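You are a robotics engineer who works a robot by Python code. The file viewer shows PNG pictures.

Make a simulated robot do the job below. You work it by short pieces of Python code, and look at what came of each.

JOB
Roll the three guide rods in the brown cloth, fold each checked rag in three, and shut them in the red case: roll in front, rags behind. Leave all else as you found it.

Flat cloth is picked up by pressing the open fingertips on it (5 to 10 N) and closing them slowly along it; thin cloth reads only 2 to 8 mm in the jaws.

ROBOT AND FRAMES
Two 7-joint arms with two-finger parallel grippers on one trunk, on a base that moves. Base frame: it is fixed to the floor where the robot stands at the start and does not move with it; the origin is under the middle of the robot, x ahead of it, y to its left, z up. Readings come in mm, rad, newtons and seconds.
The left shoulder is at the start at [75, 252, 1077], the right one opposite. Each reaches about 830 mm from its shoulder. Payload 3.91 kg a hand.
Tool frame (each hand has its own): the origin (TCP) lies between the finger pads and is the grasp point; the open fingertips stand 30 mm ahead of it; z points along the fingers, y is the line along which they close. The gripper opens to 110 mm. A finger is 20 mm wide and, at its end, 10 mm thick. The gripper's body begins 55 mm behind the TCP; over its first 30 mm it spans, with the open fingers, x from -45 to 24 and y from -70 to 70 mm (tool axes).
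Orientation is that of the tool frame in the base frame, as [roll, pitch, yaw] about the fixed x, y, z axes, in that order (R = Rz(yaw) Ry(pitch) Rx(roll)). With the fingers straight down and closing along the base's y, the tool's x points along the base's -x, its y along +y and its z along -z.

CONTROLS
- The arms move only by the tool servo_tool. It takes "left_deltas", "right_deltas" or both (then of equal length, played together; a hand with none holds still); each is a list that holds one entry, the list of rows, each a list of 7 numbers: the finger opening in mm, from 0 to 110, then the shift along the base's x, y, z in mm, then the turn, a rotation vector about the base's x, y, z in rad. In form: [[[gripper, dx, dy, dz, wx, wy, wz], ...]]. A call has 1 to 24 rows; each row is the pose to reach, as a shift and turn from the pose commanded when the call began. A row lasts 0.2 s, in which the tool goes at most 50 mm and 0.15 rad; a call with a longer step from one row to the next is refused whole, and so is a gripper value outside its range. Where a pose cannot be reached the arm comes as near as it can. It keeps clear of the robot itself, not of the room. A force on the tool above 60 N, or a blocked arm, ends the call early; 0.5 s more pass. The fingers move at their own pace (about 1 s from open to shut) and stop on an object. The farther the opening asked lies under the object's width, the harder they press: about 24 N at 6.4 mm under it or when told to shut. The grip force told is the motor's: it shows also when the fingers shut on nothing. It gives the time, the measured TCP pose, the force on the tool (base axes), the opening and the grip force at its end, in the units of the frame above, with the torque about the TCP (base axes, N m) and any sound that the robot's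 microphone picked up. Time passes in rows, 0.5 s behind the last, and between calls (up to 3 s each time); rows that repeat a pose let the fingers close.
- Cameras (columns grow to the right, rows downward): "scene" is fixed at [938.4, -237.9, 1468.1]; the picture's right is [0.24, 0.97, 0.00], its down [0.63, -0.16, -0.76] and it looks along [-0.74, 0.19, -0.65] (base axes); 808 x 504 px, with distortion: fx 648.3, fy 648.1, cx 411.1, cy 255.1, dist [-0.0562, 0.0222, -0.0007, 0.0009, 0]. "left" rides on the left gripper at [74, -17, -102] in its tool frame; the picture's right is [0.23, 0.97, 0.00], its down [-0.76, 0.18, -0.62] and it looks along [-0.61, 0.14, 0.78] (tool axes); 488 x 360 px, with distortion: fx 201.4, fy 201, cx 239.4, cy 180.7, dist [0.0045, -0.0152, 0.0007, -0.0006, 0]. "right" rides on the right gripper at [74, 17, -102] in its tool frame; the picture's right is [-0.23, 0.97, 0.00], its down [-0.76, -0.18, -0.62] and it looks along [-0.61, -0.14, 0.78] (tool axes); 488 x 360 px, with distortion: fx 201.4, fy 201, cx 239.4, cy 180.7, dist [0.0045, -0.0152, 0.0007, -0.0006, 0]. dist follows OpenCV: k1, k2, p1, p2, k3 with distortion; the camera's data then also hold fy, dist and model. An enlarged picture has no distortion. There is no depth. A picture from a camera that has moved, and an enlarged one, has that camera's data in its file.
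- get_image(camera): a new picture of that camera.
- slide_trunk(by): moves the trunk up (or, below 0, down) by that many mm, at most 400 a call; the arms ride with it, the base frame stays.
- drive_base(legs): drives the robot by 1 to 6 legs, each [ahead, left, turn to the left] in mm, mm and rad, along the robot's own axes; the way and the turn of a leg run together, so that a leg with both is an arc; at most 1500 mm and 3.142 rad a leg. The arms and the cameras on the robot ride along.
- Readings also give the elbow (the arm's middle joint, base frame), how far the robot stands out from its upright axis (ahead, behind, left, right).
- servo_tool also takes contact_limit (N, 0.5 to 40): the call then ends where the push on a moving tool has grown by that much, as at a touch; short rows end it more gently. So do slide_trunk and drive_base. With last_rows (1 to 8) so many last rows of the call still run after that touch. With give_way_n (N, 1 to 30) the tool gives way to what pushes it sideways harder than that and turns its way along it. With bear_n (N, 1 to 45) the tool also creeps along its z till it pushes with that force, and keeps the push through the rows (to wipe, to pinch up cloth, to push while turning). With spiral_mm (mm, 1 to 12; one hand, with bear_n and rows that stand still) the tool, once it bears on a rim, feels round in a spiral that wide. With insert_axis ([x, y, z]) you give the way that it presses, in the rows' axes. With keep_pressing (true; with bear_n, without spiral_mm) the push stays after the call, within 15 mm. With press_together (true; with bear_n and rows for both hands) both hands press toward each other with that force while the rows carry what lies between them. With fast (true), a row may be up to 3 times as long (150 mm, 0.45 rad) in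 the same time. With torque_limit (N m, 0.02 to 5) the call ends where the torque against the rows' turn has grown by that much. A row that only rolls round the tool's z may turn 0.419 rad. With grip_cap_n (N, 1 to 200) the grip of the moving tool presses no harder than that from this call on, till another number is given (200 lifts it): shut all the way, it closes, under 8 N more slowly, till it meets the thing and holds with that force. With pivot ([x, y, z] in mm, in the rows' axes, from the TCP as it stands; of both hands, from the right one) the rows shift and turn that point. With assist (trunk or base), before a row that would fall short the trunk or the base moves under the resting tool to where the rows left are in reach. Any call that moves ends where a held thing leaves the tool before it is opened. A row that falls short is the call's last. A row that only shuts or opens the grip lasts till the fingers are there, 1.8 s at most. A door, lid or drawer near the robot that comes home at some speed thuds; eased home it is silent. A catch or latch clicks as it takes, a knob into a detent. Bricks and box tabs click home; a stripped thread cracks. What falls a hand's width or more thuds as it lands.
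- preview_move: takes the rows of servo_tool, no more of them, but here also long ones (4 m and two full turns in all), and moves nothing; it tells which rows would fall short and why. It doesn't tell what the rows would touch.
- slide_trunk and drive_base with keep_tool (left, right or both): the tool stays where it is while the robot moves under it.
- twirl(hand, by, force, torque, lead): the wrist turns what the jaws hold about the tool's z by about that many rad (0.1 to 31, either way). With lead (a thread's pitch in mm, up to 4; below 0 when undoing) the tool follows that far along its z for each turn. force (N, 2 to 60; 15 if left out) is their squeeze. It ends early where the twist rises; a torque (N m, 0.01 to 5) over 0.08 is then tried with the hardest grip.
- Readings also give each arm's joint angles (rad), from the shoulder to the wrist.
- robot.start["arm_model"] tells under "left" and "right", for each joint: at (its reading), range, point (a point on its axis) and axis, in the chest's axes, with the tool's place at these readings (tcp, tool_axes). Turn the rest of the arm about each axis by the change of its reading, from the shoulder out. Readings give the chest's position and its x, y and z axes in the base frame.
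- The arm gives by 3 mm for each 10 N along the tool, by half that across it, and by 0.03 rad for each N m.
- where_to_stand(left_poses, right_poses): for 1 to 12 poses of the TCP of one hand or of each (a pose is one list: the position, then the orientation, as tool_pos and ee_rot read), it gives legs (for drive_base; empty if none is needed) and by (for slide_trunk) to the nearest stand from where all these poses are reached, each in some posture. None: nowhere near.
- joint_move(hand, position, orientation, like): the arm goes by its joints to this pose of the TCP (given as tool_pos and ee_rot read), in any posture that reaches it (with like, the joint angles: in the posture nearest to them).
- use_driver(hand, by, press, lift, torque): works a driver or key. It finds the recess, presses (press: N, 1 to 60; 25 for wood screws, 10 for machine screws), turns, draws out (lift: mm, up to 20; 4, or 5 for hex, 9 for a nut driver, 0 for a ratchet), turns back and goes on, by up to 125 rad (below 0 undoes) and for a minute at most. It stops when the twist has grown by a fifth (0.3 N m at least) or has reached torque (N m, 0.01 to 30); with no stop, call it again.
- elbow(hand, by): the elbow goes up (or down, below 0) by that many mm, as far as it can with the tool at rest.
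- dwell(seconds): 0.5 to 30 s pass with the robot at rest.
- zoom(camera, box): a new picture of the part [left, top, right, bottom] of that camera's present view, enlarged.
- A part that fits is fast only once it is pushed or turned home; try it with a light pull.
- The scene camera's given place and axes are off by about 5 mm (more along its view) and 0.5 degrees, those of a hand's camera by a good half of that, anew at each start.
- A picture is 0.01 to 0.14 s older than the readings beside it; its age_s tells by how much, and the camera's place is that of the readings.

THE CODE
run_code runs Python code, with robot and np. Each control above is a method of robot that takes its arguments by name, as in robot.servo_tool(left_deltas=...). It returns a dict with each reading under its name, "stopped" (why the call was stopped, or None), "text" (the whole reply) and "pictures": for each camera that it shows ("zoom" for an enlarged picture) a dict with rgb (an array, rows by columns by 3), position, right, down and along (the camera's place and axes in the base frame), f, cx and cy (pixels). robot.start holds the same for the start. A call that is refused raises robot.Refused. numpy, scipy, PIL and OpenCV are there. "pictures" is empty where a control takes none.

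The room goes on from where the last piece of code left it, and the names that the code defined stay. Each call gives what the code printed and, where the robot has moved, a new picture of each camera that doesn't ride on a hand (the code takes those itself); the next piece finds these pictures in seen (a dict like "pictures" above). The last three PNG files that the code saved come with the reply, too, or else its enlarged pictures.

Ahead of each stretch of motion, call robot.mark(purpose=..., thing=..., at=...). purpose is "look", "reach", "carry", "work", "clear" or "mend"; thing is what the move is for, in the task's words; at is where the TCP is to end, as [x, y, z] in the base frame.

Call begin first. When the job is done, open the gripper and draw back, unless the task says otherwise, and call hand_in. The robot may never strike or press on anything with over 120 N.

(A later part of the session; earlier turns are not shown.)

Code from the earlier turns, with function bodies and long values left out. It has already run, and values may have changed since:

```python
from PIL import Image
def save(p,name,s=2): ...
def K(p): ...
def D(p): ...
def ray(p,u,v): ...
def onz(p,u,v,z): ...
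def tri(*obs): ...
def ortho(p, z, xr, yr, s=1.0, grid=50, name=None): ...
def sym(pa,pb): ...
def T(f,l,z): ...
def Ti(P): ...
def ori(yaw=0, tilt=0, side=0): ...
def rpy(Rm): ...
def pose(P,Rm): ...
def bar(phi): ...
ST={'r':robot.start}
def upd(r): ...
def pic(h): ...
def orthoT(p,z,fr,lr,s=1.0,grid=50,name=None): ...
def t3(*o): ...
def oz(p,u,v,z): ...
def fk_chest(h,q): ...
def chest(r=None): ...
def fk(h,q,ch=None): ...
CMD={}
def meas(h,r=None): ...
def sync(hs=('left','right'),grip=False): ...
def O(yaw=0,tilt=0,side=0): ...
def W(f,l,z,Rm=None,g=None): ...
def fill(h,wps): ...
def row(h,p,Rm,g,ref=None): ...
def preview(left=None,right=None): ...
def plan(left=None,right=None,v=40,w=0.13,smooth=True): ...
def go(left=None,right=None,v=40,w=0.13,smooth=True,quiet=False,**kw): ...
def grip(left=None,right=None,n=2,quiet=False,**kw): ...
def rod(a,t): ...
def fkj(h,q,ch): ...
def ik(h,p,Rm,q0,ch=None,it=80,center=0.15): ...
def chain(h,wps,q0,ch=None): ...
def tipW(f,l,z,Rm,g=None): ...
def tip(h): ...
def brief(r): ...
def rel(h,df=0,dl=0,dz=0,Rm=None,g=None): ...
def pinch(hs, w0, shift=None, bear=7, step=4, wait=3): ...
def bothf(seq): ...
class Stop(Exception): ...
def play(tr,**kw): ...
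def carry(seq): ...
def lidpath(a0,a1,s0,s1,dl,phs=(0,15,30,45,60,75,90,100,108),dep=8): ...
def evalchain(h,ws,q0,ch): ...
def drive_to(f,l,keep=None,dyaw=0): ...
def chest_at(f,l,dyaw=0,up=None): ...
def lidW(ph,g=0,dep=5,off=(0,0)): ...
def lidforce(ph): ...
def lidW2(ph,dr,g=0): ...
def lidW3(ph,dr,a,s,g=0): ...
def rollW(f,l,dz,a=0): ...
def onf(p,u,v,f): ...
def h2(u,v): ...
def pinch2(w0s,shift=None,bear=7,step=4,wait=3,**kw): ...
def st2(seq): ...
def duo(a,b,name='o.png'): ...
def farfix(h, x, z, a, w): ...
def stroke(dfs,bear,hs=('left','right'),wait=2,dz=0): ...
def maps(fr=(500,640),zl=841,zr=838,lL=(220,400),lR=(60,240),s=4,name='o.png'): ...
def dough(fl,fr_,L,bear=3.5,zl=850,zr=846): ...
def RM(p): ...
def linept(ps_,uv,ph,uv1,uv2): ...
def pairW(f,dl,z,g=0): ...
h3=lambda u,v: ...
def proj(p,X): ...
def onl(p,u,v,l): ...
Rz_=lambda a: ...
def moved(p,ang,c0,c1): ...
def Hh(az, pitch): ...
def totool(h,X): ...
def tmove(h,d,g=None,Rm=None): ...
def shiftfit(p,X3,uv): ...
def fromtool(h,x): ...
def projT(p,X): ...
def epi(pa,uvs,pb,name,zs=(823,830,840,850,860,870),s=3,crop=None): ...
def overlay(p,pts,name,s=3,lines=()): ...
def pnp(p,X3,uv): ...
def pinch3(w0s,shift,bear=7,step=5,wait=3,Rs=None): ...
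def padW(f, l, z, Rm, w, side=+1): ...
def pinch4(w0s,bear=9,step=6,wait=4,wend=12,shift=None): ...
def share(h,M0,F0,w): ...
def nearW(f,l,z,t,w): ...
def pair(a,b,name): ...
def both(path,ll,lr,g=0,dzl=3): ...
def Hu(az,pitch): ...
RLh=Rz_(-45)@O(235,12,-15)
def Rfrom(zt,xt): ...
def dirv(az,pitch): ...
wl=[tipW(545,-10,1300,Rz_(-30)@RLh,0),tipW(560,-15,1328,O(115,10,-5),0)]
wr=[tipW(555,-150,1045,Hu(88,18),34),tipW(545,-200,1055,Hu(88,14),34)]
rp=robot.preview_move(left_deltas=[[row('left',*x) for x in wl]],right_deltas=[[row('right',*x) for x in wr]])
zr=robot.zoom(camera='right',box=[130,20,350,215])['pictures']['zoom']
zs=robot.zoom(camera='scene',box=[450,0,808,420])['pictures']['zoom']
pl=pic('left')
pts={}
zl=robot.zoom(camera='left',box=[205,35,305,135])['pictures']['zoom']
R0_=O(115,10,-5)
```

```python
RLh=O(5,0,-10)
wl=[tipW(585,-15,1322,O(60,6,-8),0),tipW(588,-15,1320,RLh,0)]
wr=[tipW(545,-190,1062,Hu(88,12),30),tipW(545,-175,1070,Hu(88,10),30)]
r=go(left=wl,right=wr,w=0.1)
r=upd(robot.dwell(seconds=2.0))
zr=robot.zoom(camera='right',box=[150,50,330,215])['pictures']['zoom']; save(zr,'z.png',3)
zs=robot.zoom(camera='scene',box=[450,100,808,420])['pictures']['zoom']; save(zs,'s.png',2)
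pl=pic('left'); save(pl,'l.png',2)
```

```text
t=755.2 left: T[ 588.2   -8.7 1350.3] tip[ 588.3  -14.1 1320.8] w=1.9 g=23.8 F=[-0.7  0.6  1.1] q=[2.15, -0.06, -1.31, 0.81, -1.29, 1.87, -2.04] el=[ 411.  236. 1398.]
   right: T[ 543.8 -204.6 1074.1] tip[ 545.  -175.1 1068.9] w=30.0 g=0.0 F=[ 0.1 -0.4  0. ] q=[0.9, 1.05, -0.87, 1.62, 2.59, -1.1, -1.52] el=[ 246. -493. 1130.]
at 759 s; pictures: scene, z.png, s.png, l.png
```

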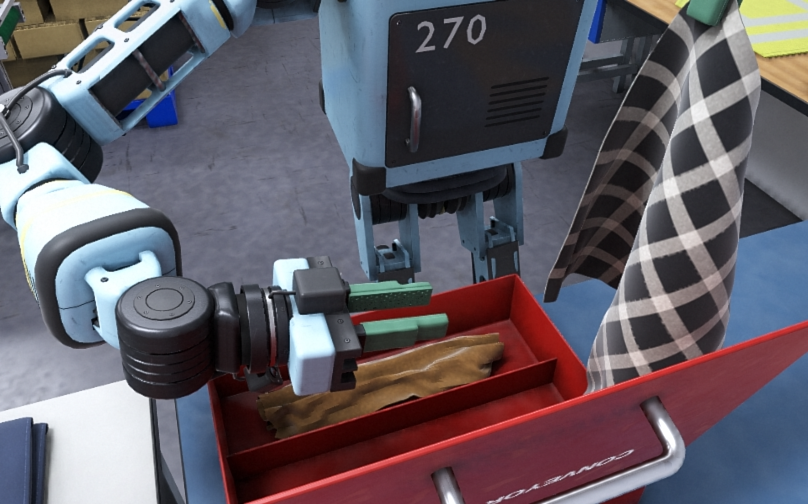

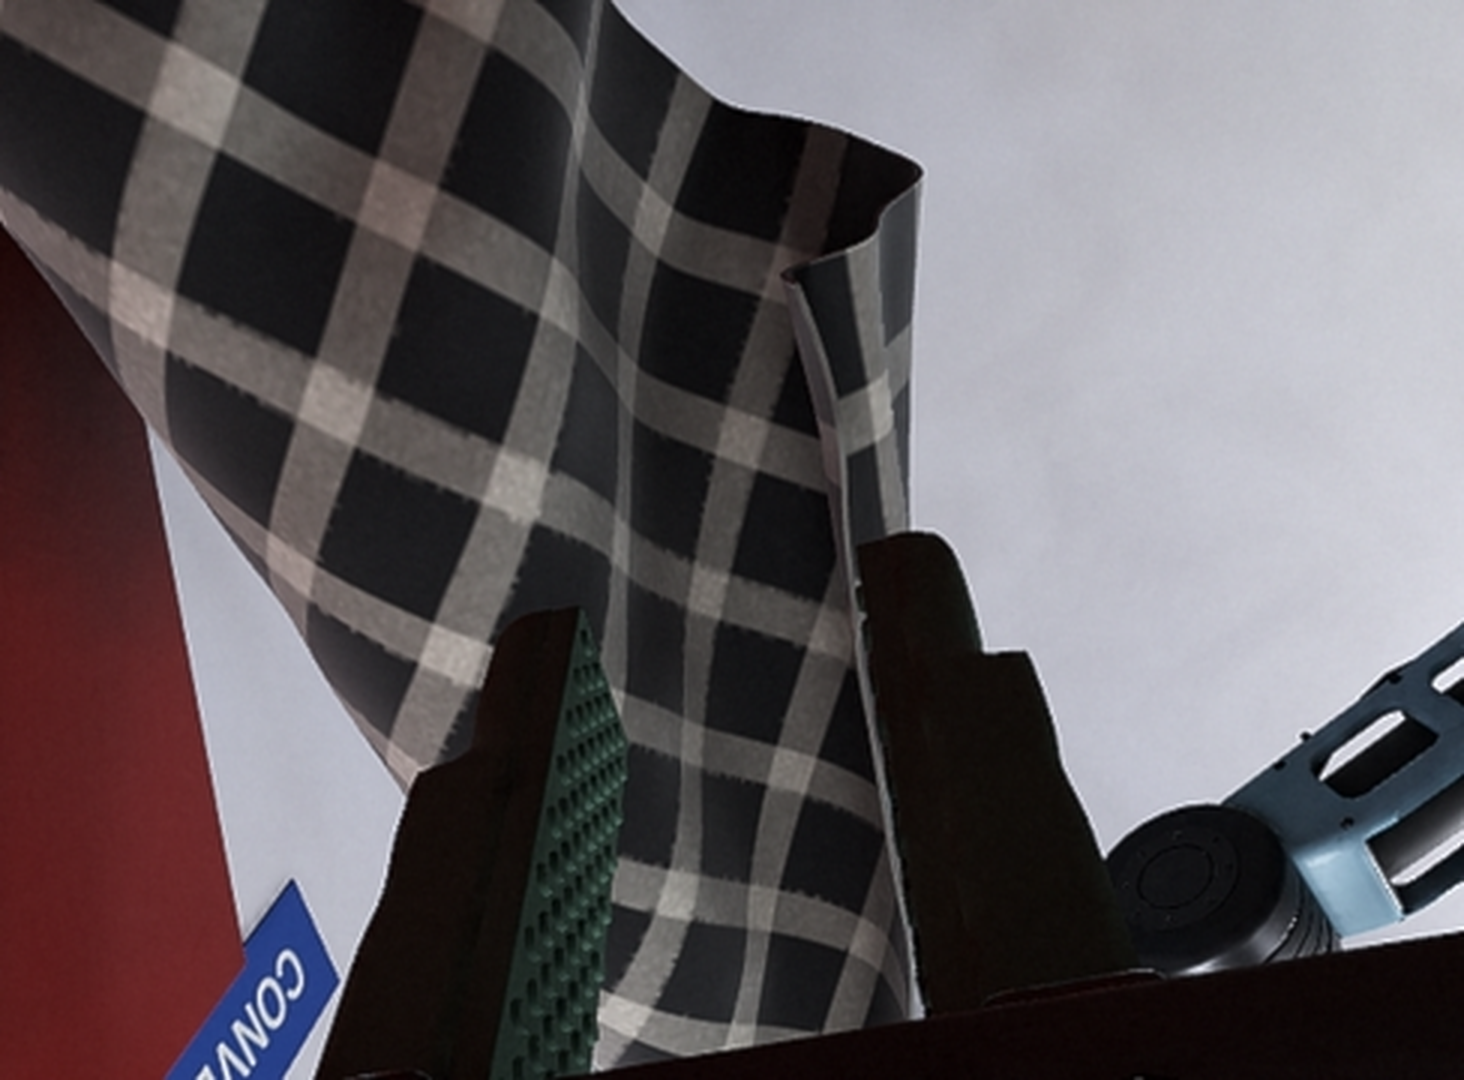

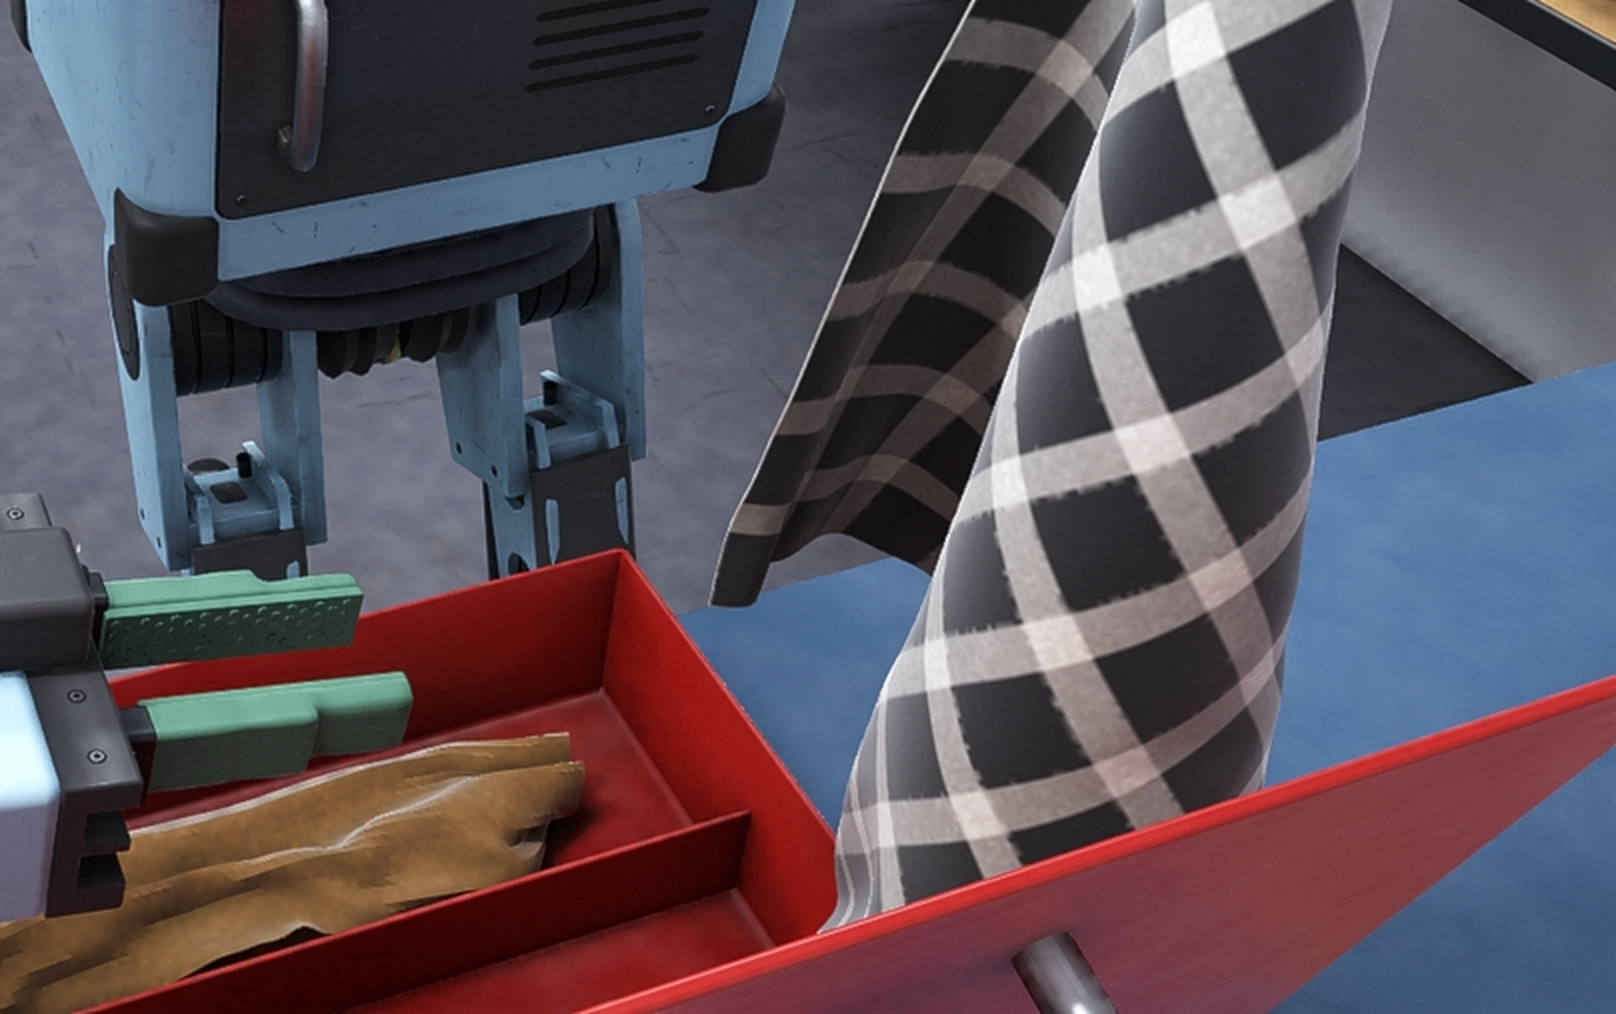

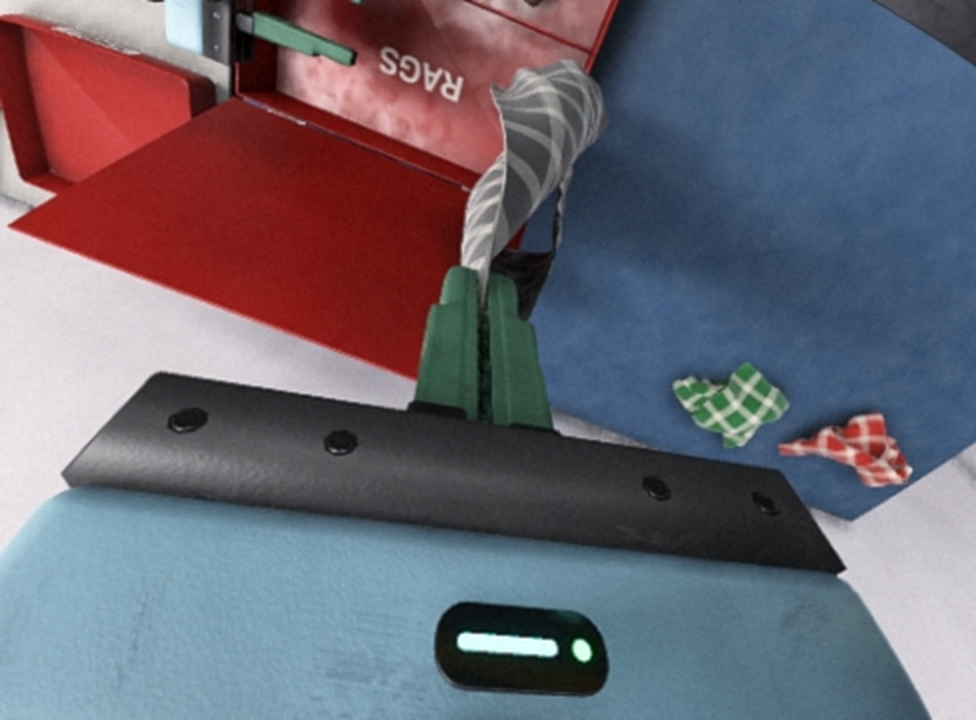

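```python
for nm,a,b in [('corner',(797,287),(712,603)),('cr1',(783,272),(752,604)),('cr2',(878,232),(785,560)),('edge st1',(836,440),(735,518)),('edge st2',(858,640),(782,418)),('fold',(920,170),(850,535))]:
    pts[nm],e=t3((zr,*h3(*a)),(zs,*h2(*b))); print(nm,pts[nm],e)
print(t3((pl,*h2(492,88)),(zs,*h2(712,603))),t3((pl,*h2(492,88)),(zr,*h3(797,287))))
```

```text
corner [ 534.8  -61.3 1043.4] [0.0, 0.0]
cr1 [ 537.5  -48.7 1041.4] [0.1, 0.1]
cr2 [ 519.9  -26.9 1039.4] [1.4, 1.4]
edge st1 [ 532.5  -56.4 1073. ] [1.2, 1.2]
edge st2 [ 537.2  -51.2 1114.7] [0.2, 0.2]
fold [ 508.9    5.1 1031.4] [1.8, 1.8]
(array([ 542. ,  -66.5, 1051.5]), [0.1, 0.1]) (array([ 538.6,  -67.2, 1043.2]), [4.1, 4.1])
at 759 s; pictures: none, as the robot has not moved
```

```python
Rg=Hu(98,9)
wr=[tipW(537,-90,1068,Rg,34),tipW(529,-32,1060,Rg,34)]
rp=robot.preview_move(right_deltas=[[row('right',*x) for x in wr]]); print(rp['text'])
assert 'every row is in reach' in rp['text']
r=go(right=wr,v=[24,11])
zr=robot.zoom(camera='right',box=[180,70,320,200])['pictures']['zoom']; save(zr,'z.png',2)
zs=robot.zoom(camera='scene',box=[490,230,650,340])['pictures']['zoom']; save(zs,'s.png',1)
```

```text
every row is in reach
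t=761.3 left: T[ 587.9   -9.  1350.1] tip[ 587.9  -14.4 1320.6] w=1.9 g=23.8 F=[-0.7  0.8  1.2] q=[2.15, -0.06, -1.31, 0.81, -1.29, 1.87, -2.03] el=[ 410.  236. 1398.]
   right: T[ 533.   -61.3 1063.1] tip[ 529.   -32.  1058.3] w=34.0 g=0.0 F=[-0.1 -0.5 -0.4] q=[1.0, 0.77, -1.01, 1.65, 2.43, -1.01, -1.41] el=[ 310. -429. 1095.]
at 761 s; pictures: scene, z.png, s.png
```

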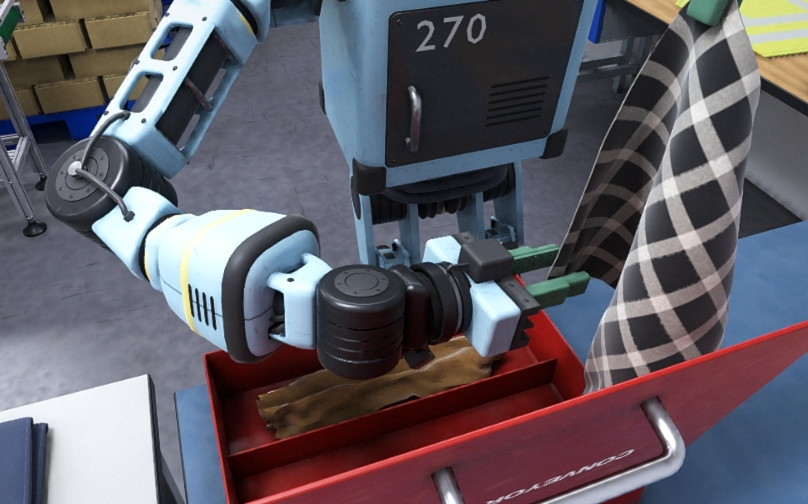

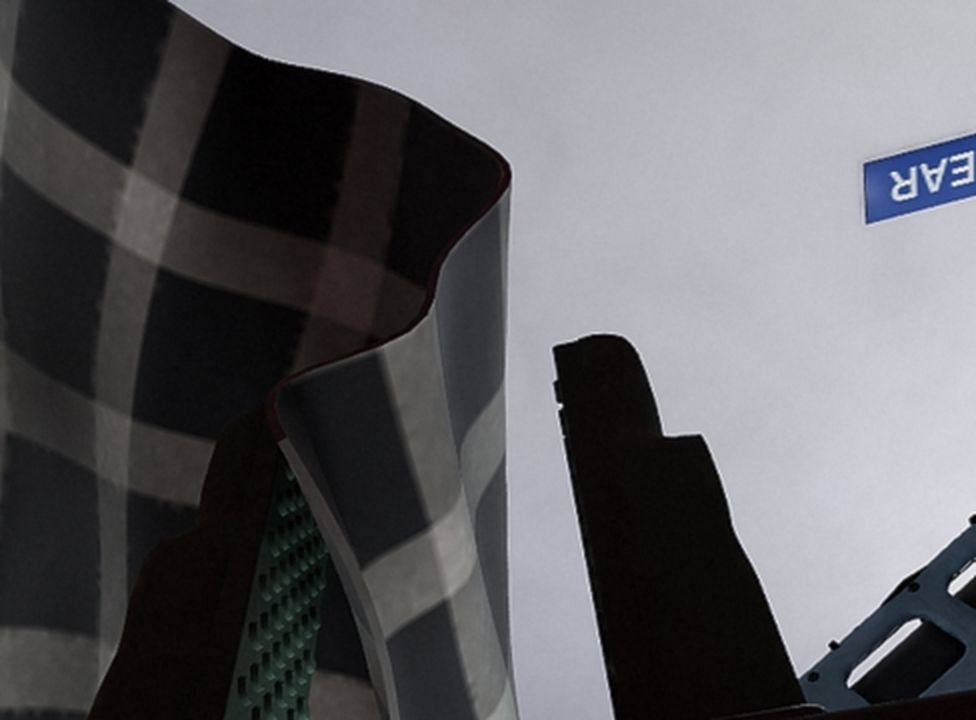

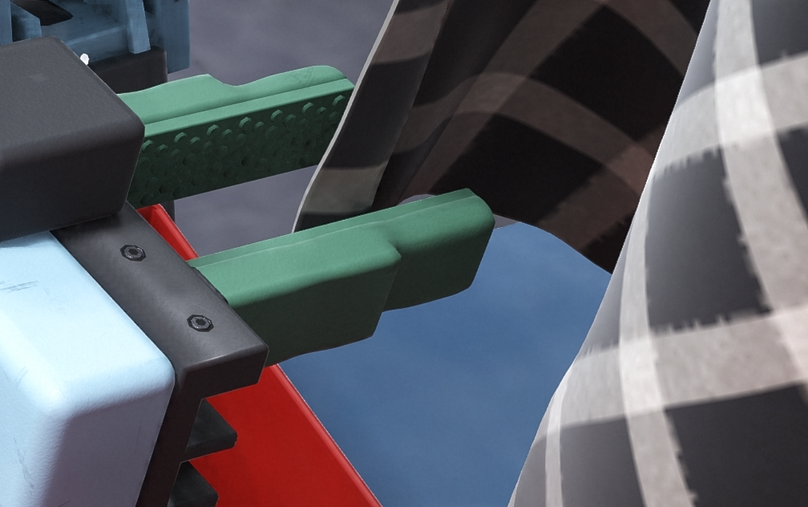

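```python
r=play({'right':[(CMD['right'][0],CMD['right'][1],0.0)]*2},grip_cap_n=30); brief(r)
robot.mark(purpose='work',thing='black checked rag (spread between both hands)',at=T(600,-318,1235).tolist())
wl=[tipW(590,-25,1290,O(45,5,-6),0),tipW(598,-45,1240,O(80,10,-2),0),tipW(605,-52,1208,O(90,14,0),0)]
wr=[tipW(555,-140,1075,O(94,3,62),0),tipW(585,-262,1135,O(90,8,32),0),tipW(605,-316,1205,O(90,14,0),0)]
rp=robot.preview_move(left_deltas=[[row('left',*x) for x in wl]],right_deltas=[[row('right',*x) for x in wr]]); print(rp['text'])
assert 'every row is in reach' in rp['text'] and r['right_grasp_force']>12
r=go(left=wl,right=wr,v=26,w=0.11)
r=upd(robot.dwell(seconds=1.0))
pl=pic('left'); pr=pic('right'); pair(pl,pr,'d.png')
zs=robot.zoom(camera='scene',box=[220,120,720,430])['pictures']['zoom']; save(zs,'s.png',2)
```

```text
t=762.3 left: T[ 587.9   -9.1 1350.1] tip[ 587.9  -14.5 1320.6] w=1.9 g=23.5 F=[-0.9  0.7  1.4] q=[2.15, -0.06, -1.31, 0.81, -1.29, 1.87, -2.03] el=[ 410.  236. 1398.]
   right: T[ 533.1  -61.4 1063.1] tip[ 529.1  -32.1 1058.3] w=1.9 g=23.7 F=[ 0.  -0.6 -0.2] q=[1.0, 0.77, -1.01, 1.65, 2.43, -1.01, -1.41] el=[ 310. -429. 1095.]
every row is in reach
t=766.6 left: T[ 597.9  -51.5 1238.3] tip[ 605.2  -51.6 1209.2] w=1.9 g=23.9 F=[-1.2  0.7  1.4] q=[2.1, -0.1, -1.59, 1.09, -1.44, 1.6, -0.37] el=[ 419.  224. 1374.]
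   right: T[ 597.5 -316.5 1233.3] tip[ 605.  -316.6 1204.2] w=1.9 g=23.8 F=[ 0.3  0.2 -0.7] q=[1.83, 0.96, -1.22, 1.64, 1.5, -1.81, -0.92] el=[ 319. -472. 1287.]
at 769 s; pictures: scene, d.png, s.png
```

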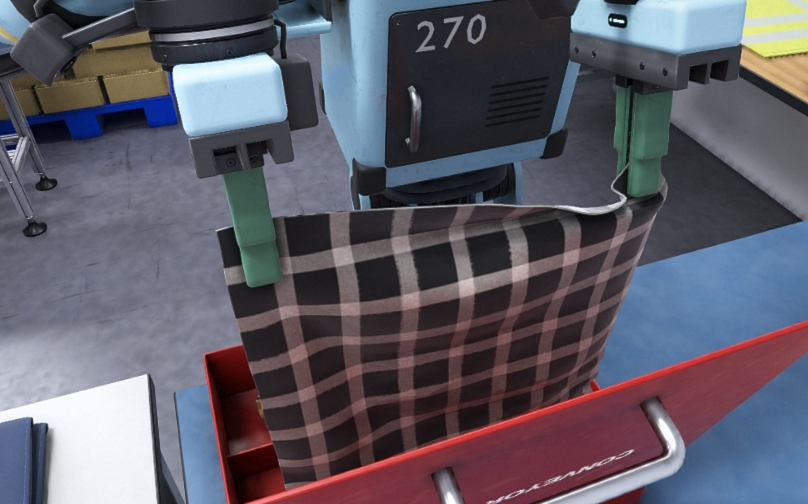

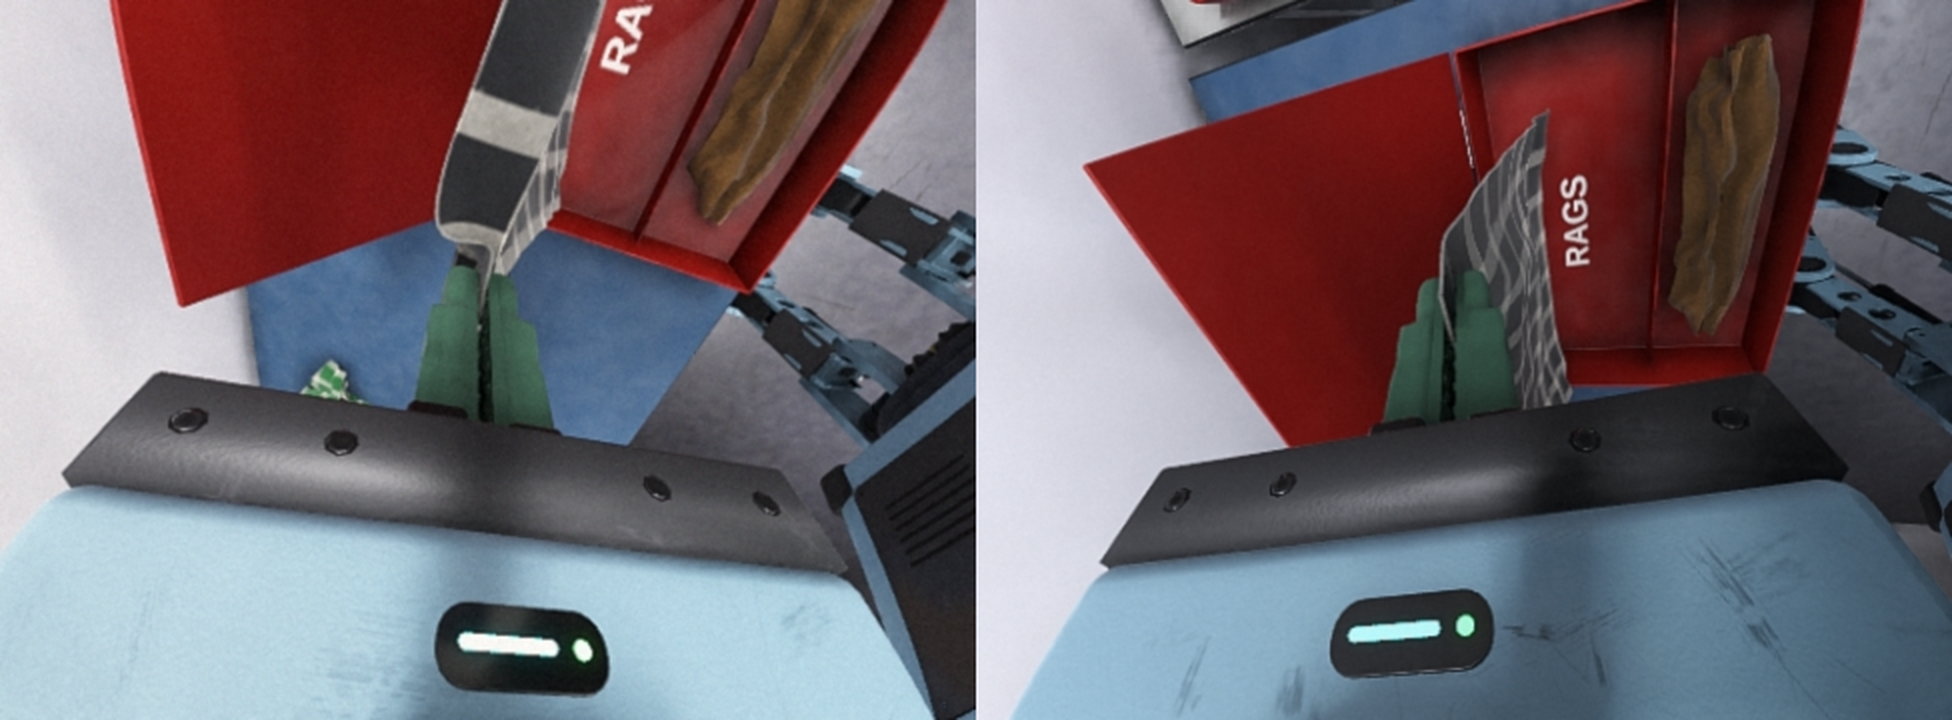

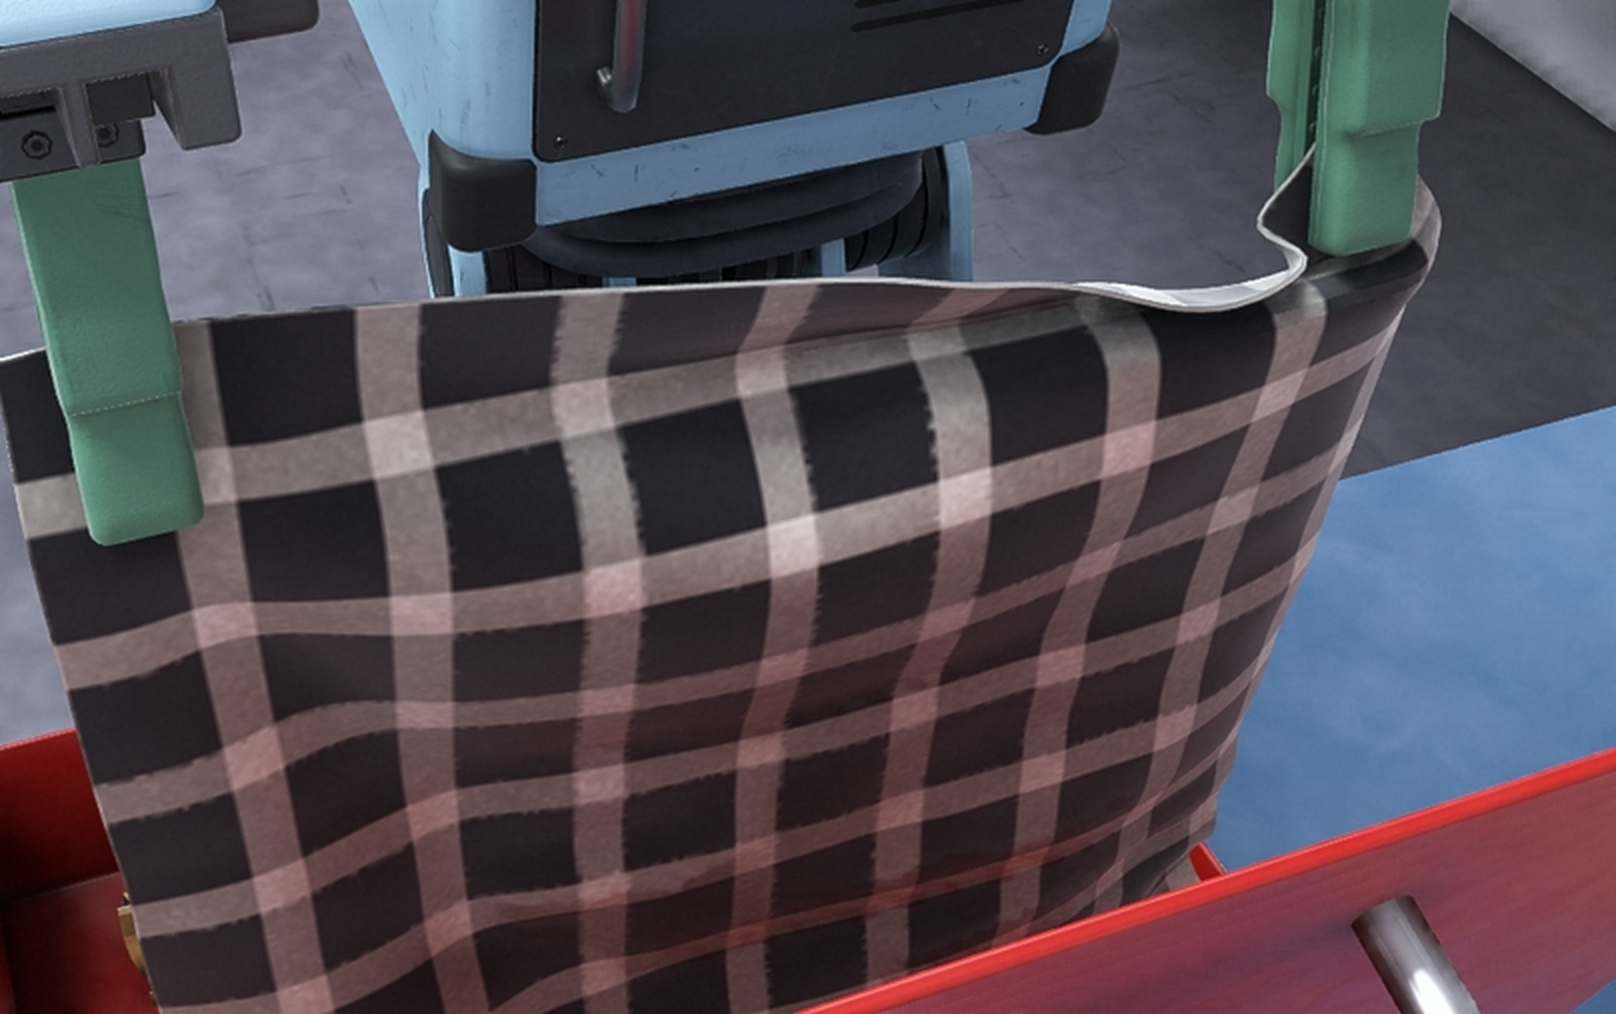

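```python
for nm,px in [('R top',(0,360)),('R st1',(18,510)),('R st2',(58,665)),('R st3',(98,805)),('R st4',(135,925)),('L st2',(1385,345)),('L st3',(1335,470)),('L st4',(1305,555)),('L st5',(1255,680)),('L fing',(1365,253)),('R fing',(148,537))]:
    print(nm,onf(zs,*h2(*px),609))
zr=robot.zoom(camera='right',box=[220,40,340,215])['pictures']['zoom']; save(zr,'z.png',3)
for z in (945,930,915): print('R bottom corner',oz(pr,*h2(1547-976,112),z),'L bottom',oz(pl,*h2(505,275),z))
```

```text
R top [ 609.  -336.6 1247.2]
R st1 [ 609.  -339.8 1213.3]
R st2 [ 609.  -339.7 1172.2]
R st3 [ 609.  -338.9 1129.5]
R st4 [ 609.  -337.5 1087.7]
L st2 [ 609.   -30.7 1169. ]
L st3 [ 609.   -34.4 1131. ]
L st4 [ 609.   -35.9 1102.5]
L st5 [ 609.   -40.3 1057.5]
L fing [ 609.   -44.5 1198.8]
R fing [ 609.  -318.1 1199.5]
R bottom corner [ 589. -330.  945.] L bottom [615.9  57.4 945. ]
R bottom corner [ 590.3 -327.7  930. ] L bottom [616.9  64.3 930. ]
R bottom corner [ 591.7 -325.4  915. ] L bottom [617.9  71.1 915. ]
at 769 s; pictures: z.png
```

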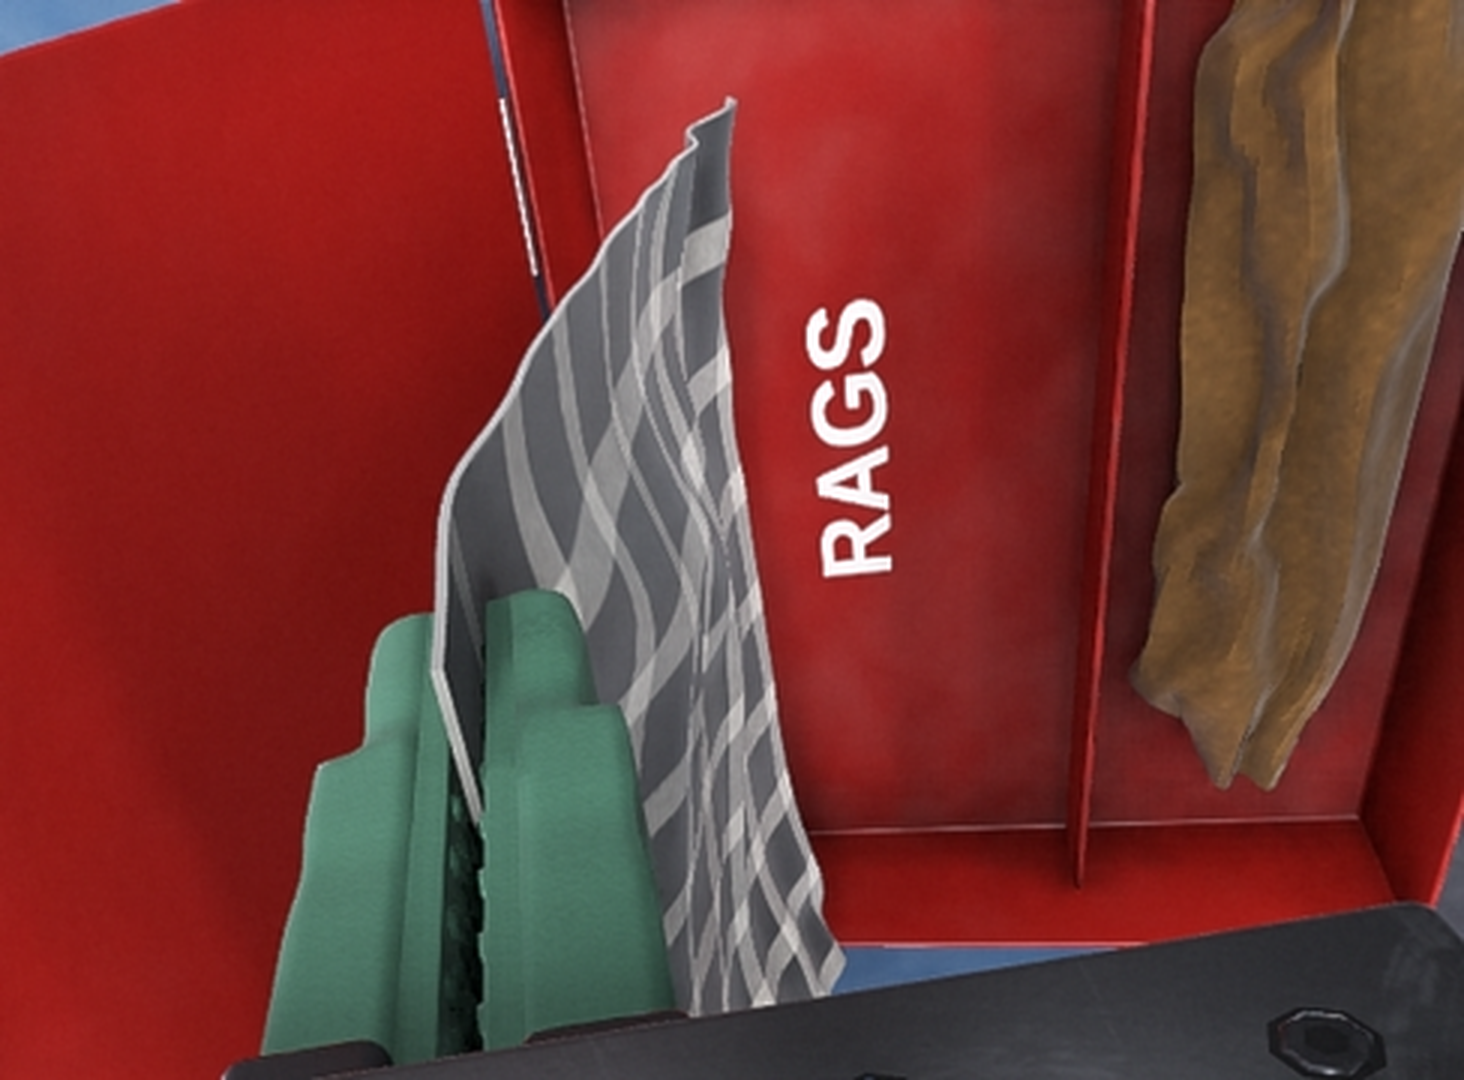

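```python
robot.mark(purpose='work',thing='black checked rag (fold in three into the RAGS bay)',at=T(552,-318,868).tolist())
wl=[tipW(628,-50,1165,O(90,19,-14),0),tipW(640,-49,1122,O(90,22,-22),0)]; wr=[tipW(628,-318,1158,O(90,19,0),0),tipW(640,-318,1114,O(90,22,0),0)]
r=go(left=wl,right=wr,v=[13,9],w=0.07)
pl=pic('left'); pr=pic('right'); pair(pl,pr,'d.png')
zs=robot.zoom(camera='scene',box=[220,230,720,480])['pictures']['zoom']; save(zs,'s.png',2)
orthoT(pr,840,(500,700),(-380,20),3,grid=20,name='o.png')
```

```text
t=771.1 left: T[ 628.3  -37.7 1148.2] tip[ 639.6  -48.2 1122.5] w=1.9 g=24.1 F=[-1.   0.6  1.6] q=[1.89, 0.18, -1.62, 1.46, -1.71, 1.11, -0.13] el=[ 443.  316. 1307.]
   right: T[ 628.5 -317.8 1140.6] tip[ 639.7 -317.9 1112.8] w=1.9 g=24.2 F=[ 0.3  0.5 -0.6] q=[1.65, 1.02, -1.28, 1.72, 1.32, -1.5, -0.9] el=[ 307. -484. 1248.]
at 772 s; pictures: scene, d.png, s.png, o.png
```

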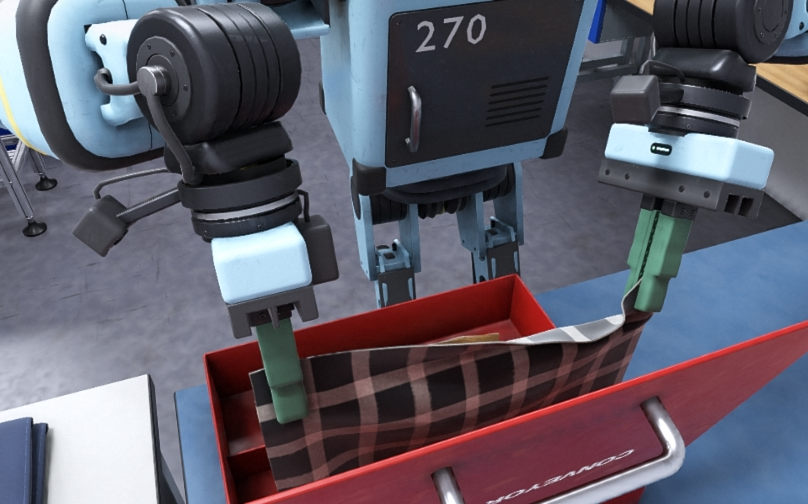

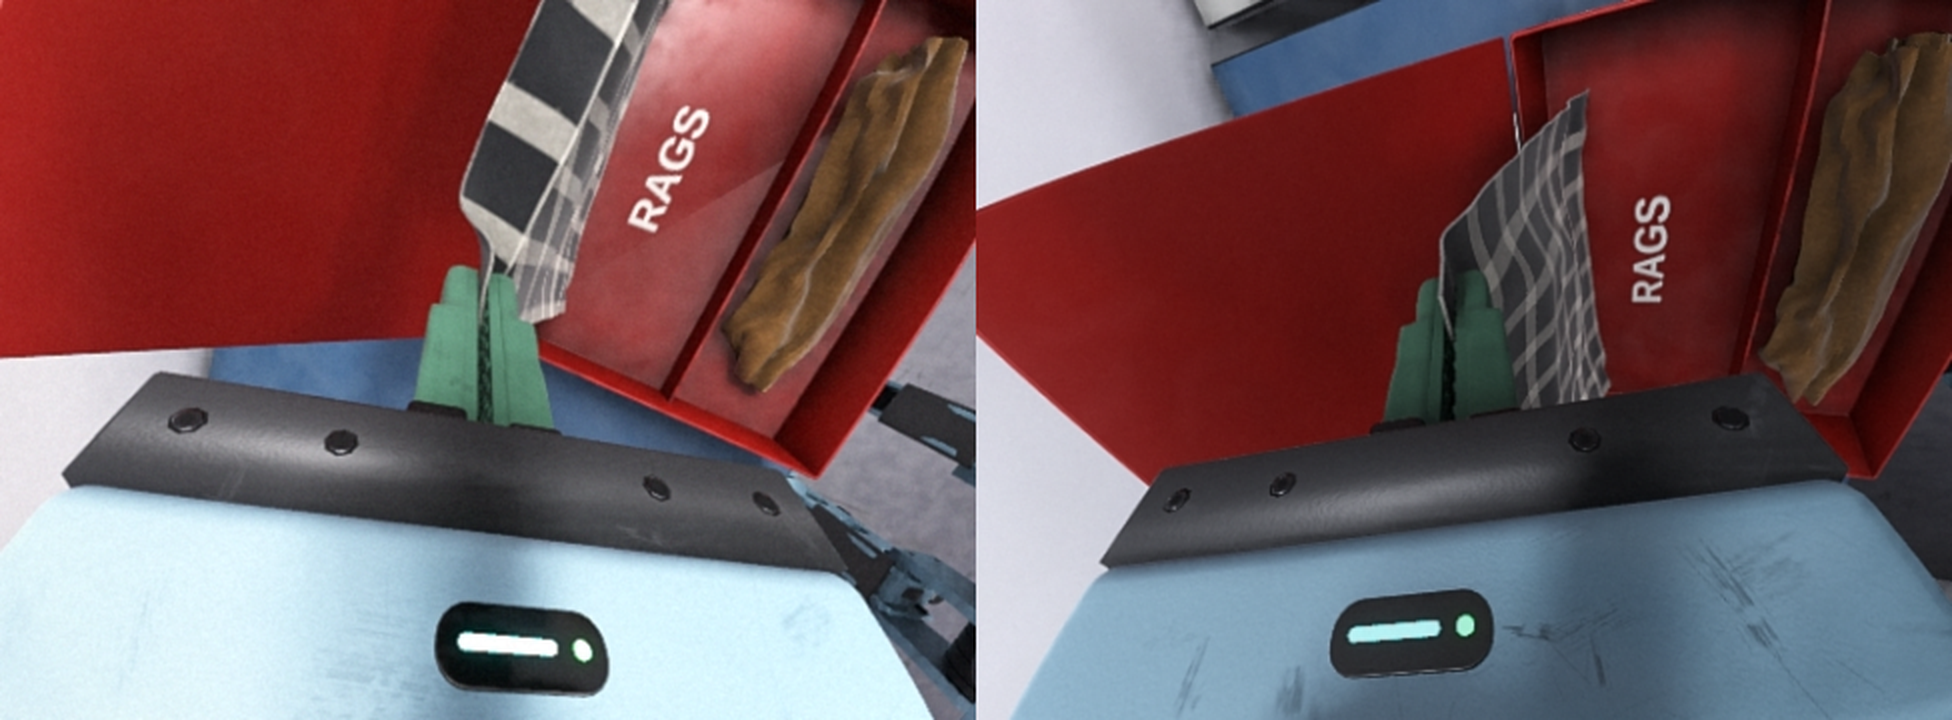

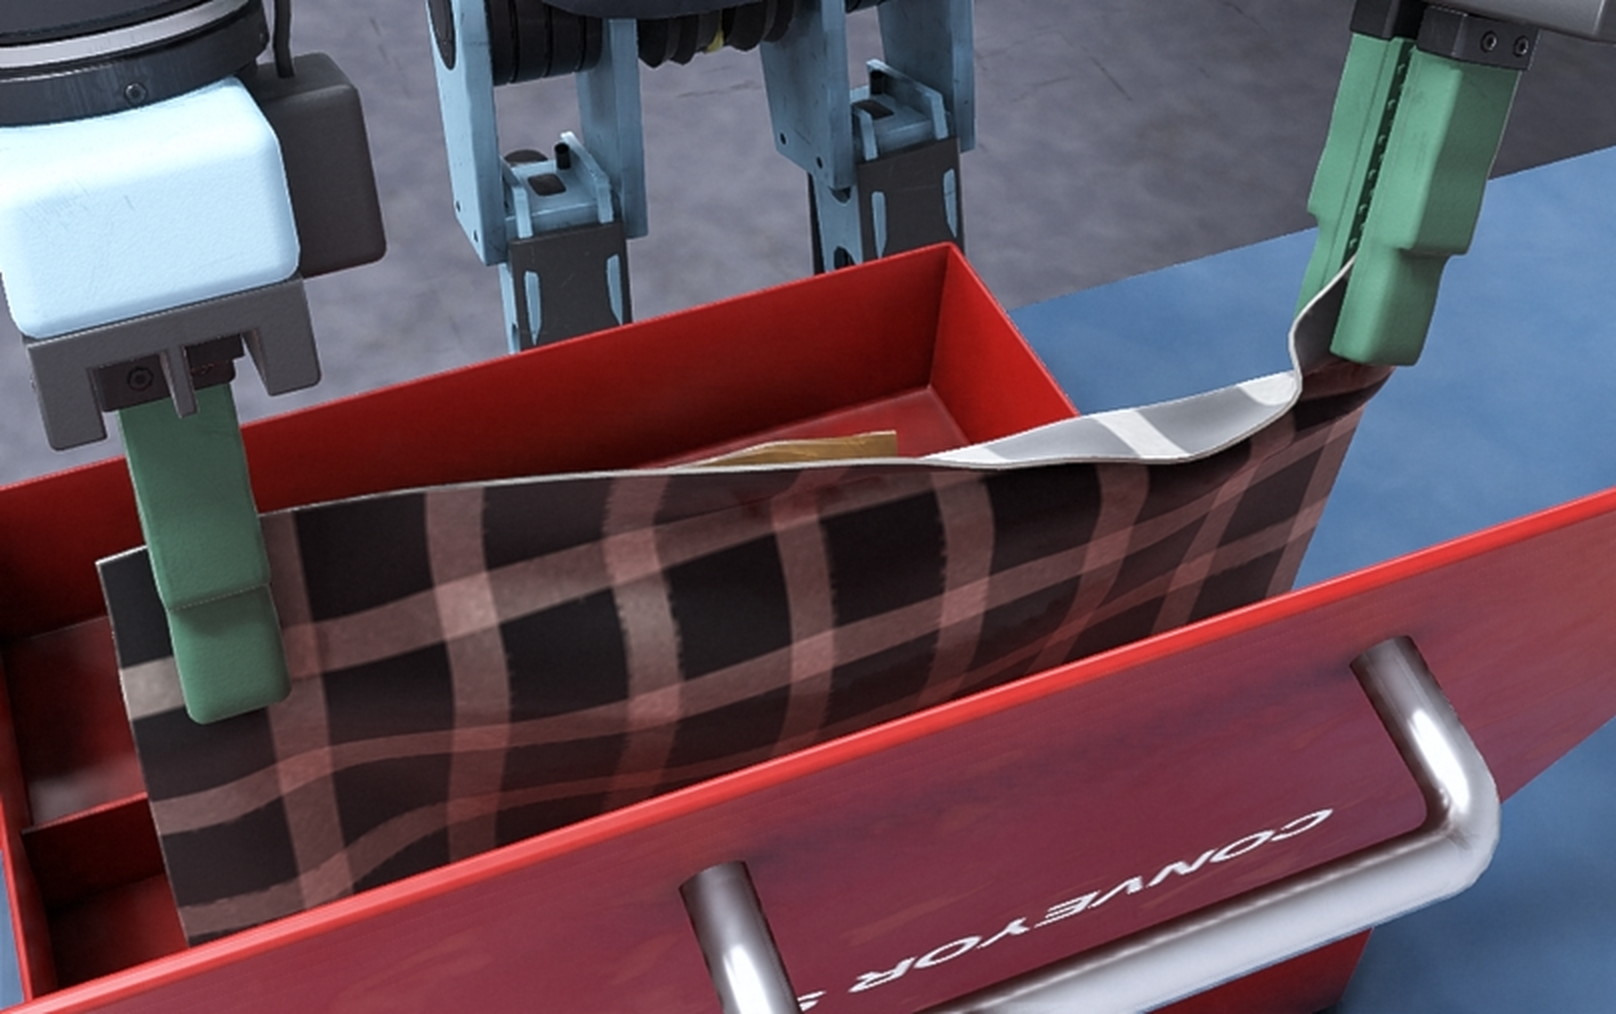

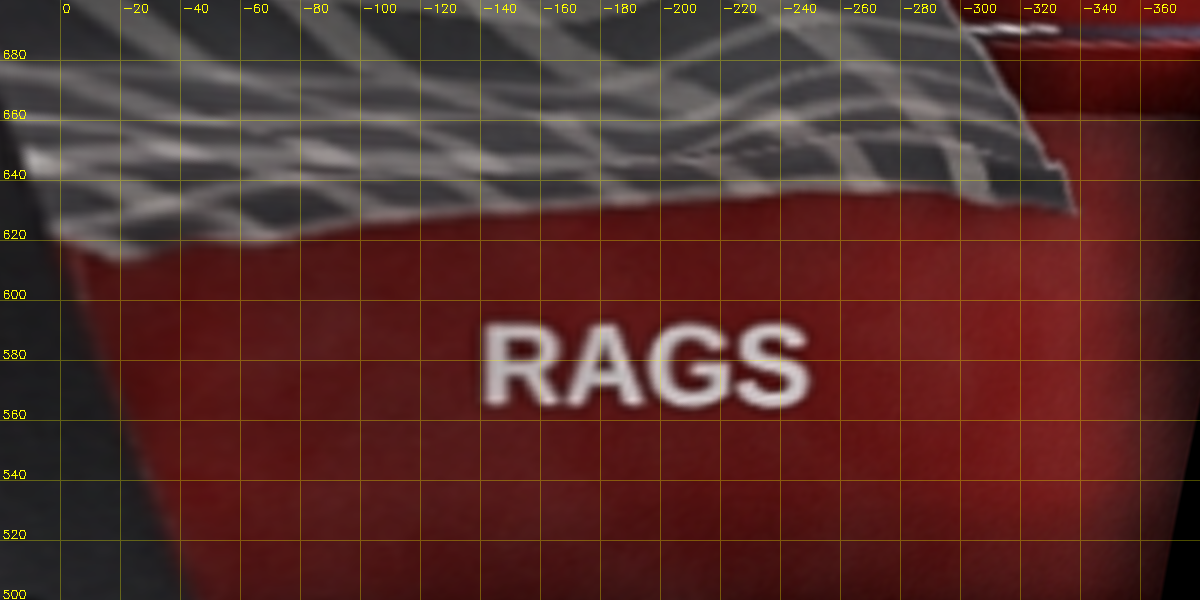

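```python
def both2(path,ll,lr,dzl,g=0):
    wl=[tipW(f,ll,z+dzl,O(90,t,sl),g) for f,z,t,sl in path]; wr=[tipW(f,lr,z,O(90,t,0),g) for f,z,t,sl in path]
    return wl,wr
wl,wr=both2([(648,1110,22,-21),(625,1097,21,-20),(595,1076,18,-18),(519,999,12,-14)],-49,-324,10)
r=go(left=wl,right=wr,v=[6,10,12,14],w=0.07)
pl=pic('left'); pr=pic('right'); pair(pl,pr,'d.png')
a=orthoT(pr,828,(480,700),(-380,-150),4,grid=20); b=orthoT(pl,831.5,(480,700),(-150,20),4,grid=20)
Image.fromarray(np.hstack([b,a])).save('o.png')
```

```text
t=775.4 left: T[ 512.7  -41.9 1038.2] tip[ 519.2  -49.2 1009.8] w=1.9 g=23.8 F=[-0.8 -1.   1.6] q=[1.79, 0.15, -1.75, 1.74, -1.78, 1.16, 0.12] el=[ 447.  307. 1272.]
   right: T[ 512.2 -324.1 1027. ] tip[ 518.6 -324.1  997.7] w=1.9 g=24.2 F=[-0.1  2.  -0.4] q=[1.42, 1.25, -1.35, 2.06, 1.3, -1.41, -0.76] el=[ 236. -522. 1221.]
at 776 s; pictures: scene, d.png, o.png
```

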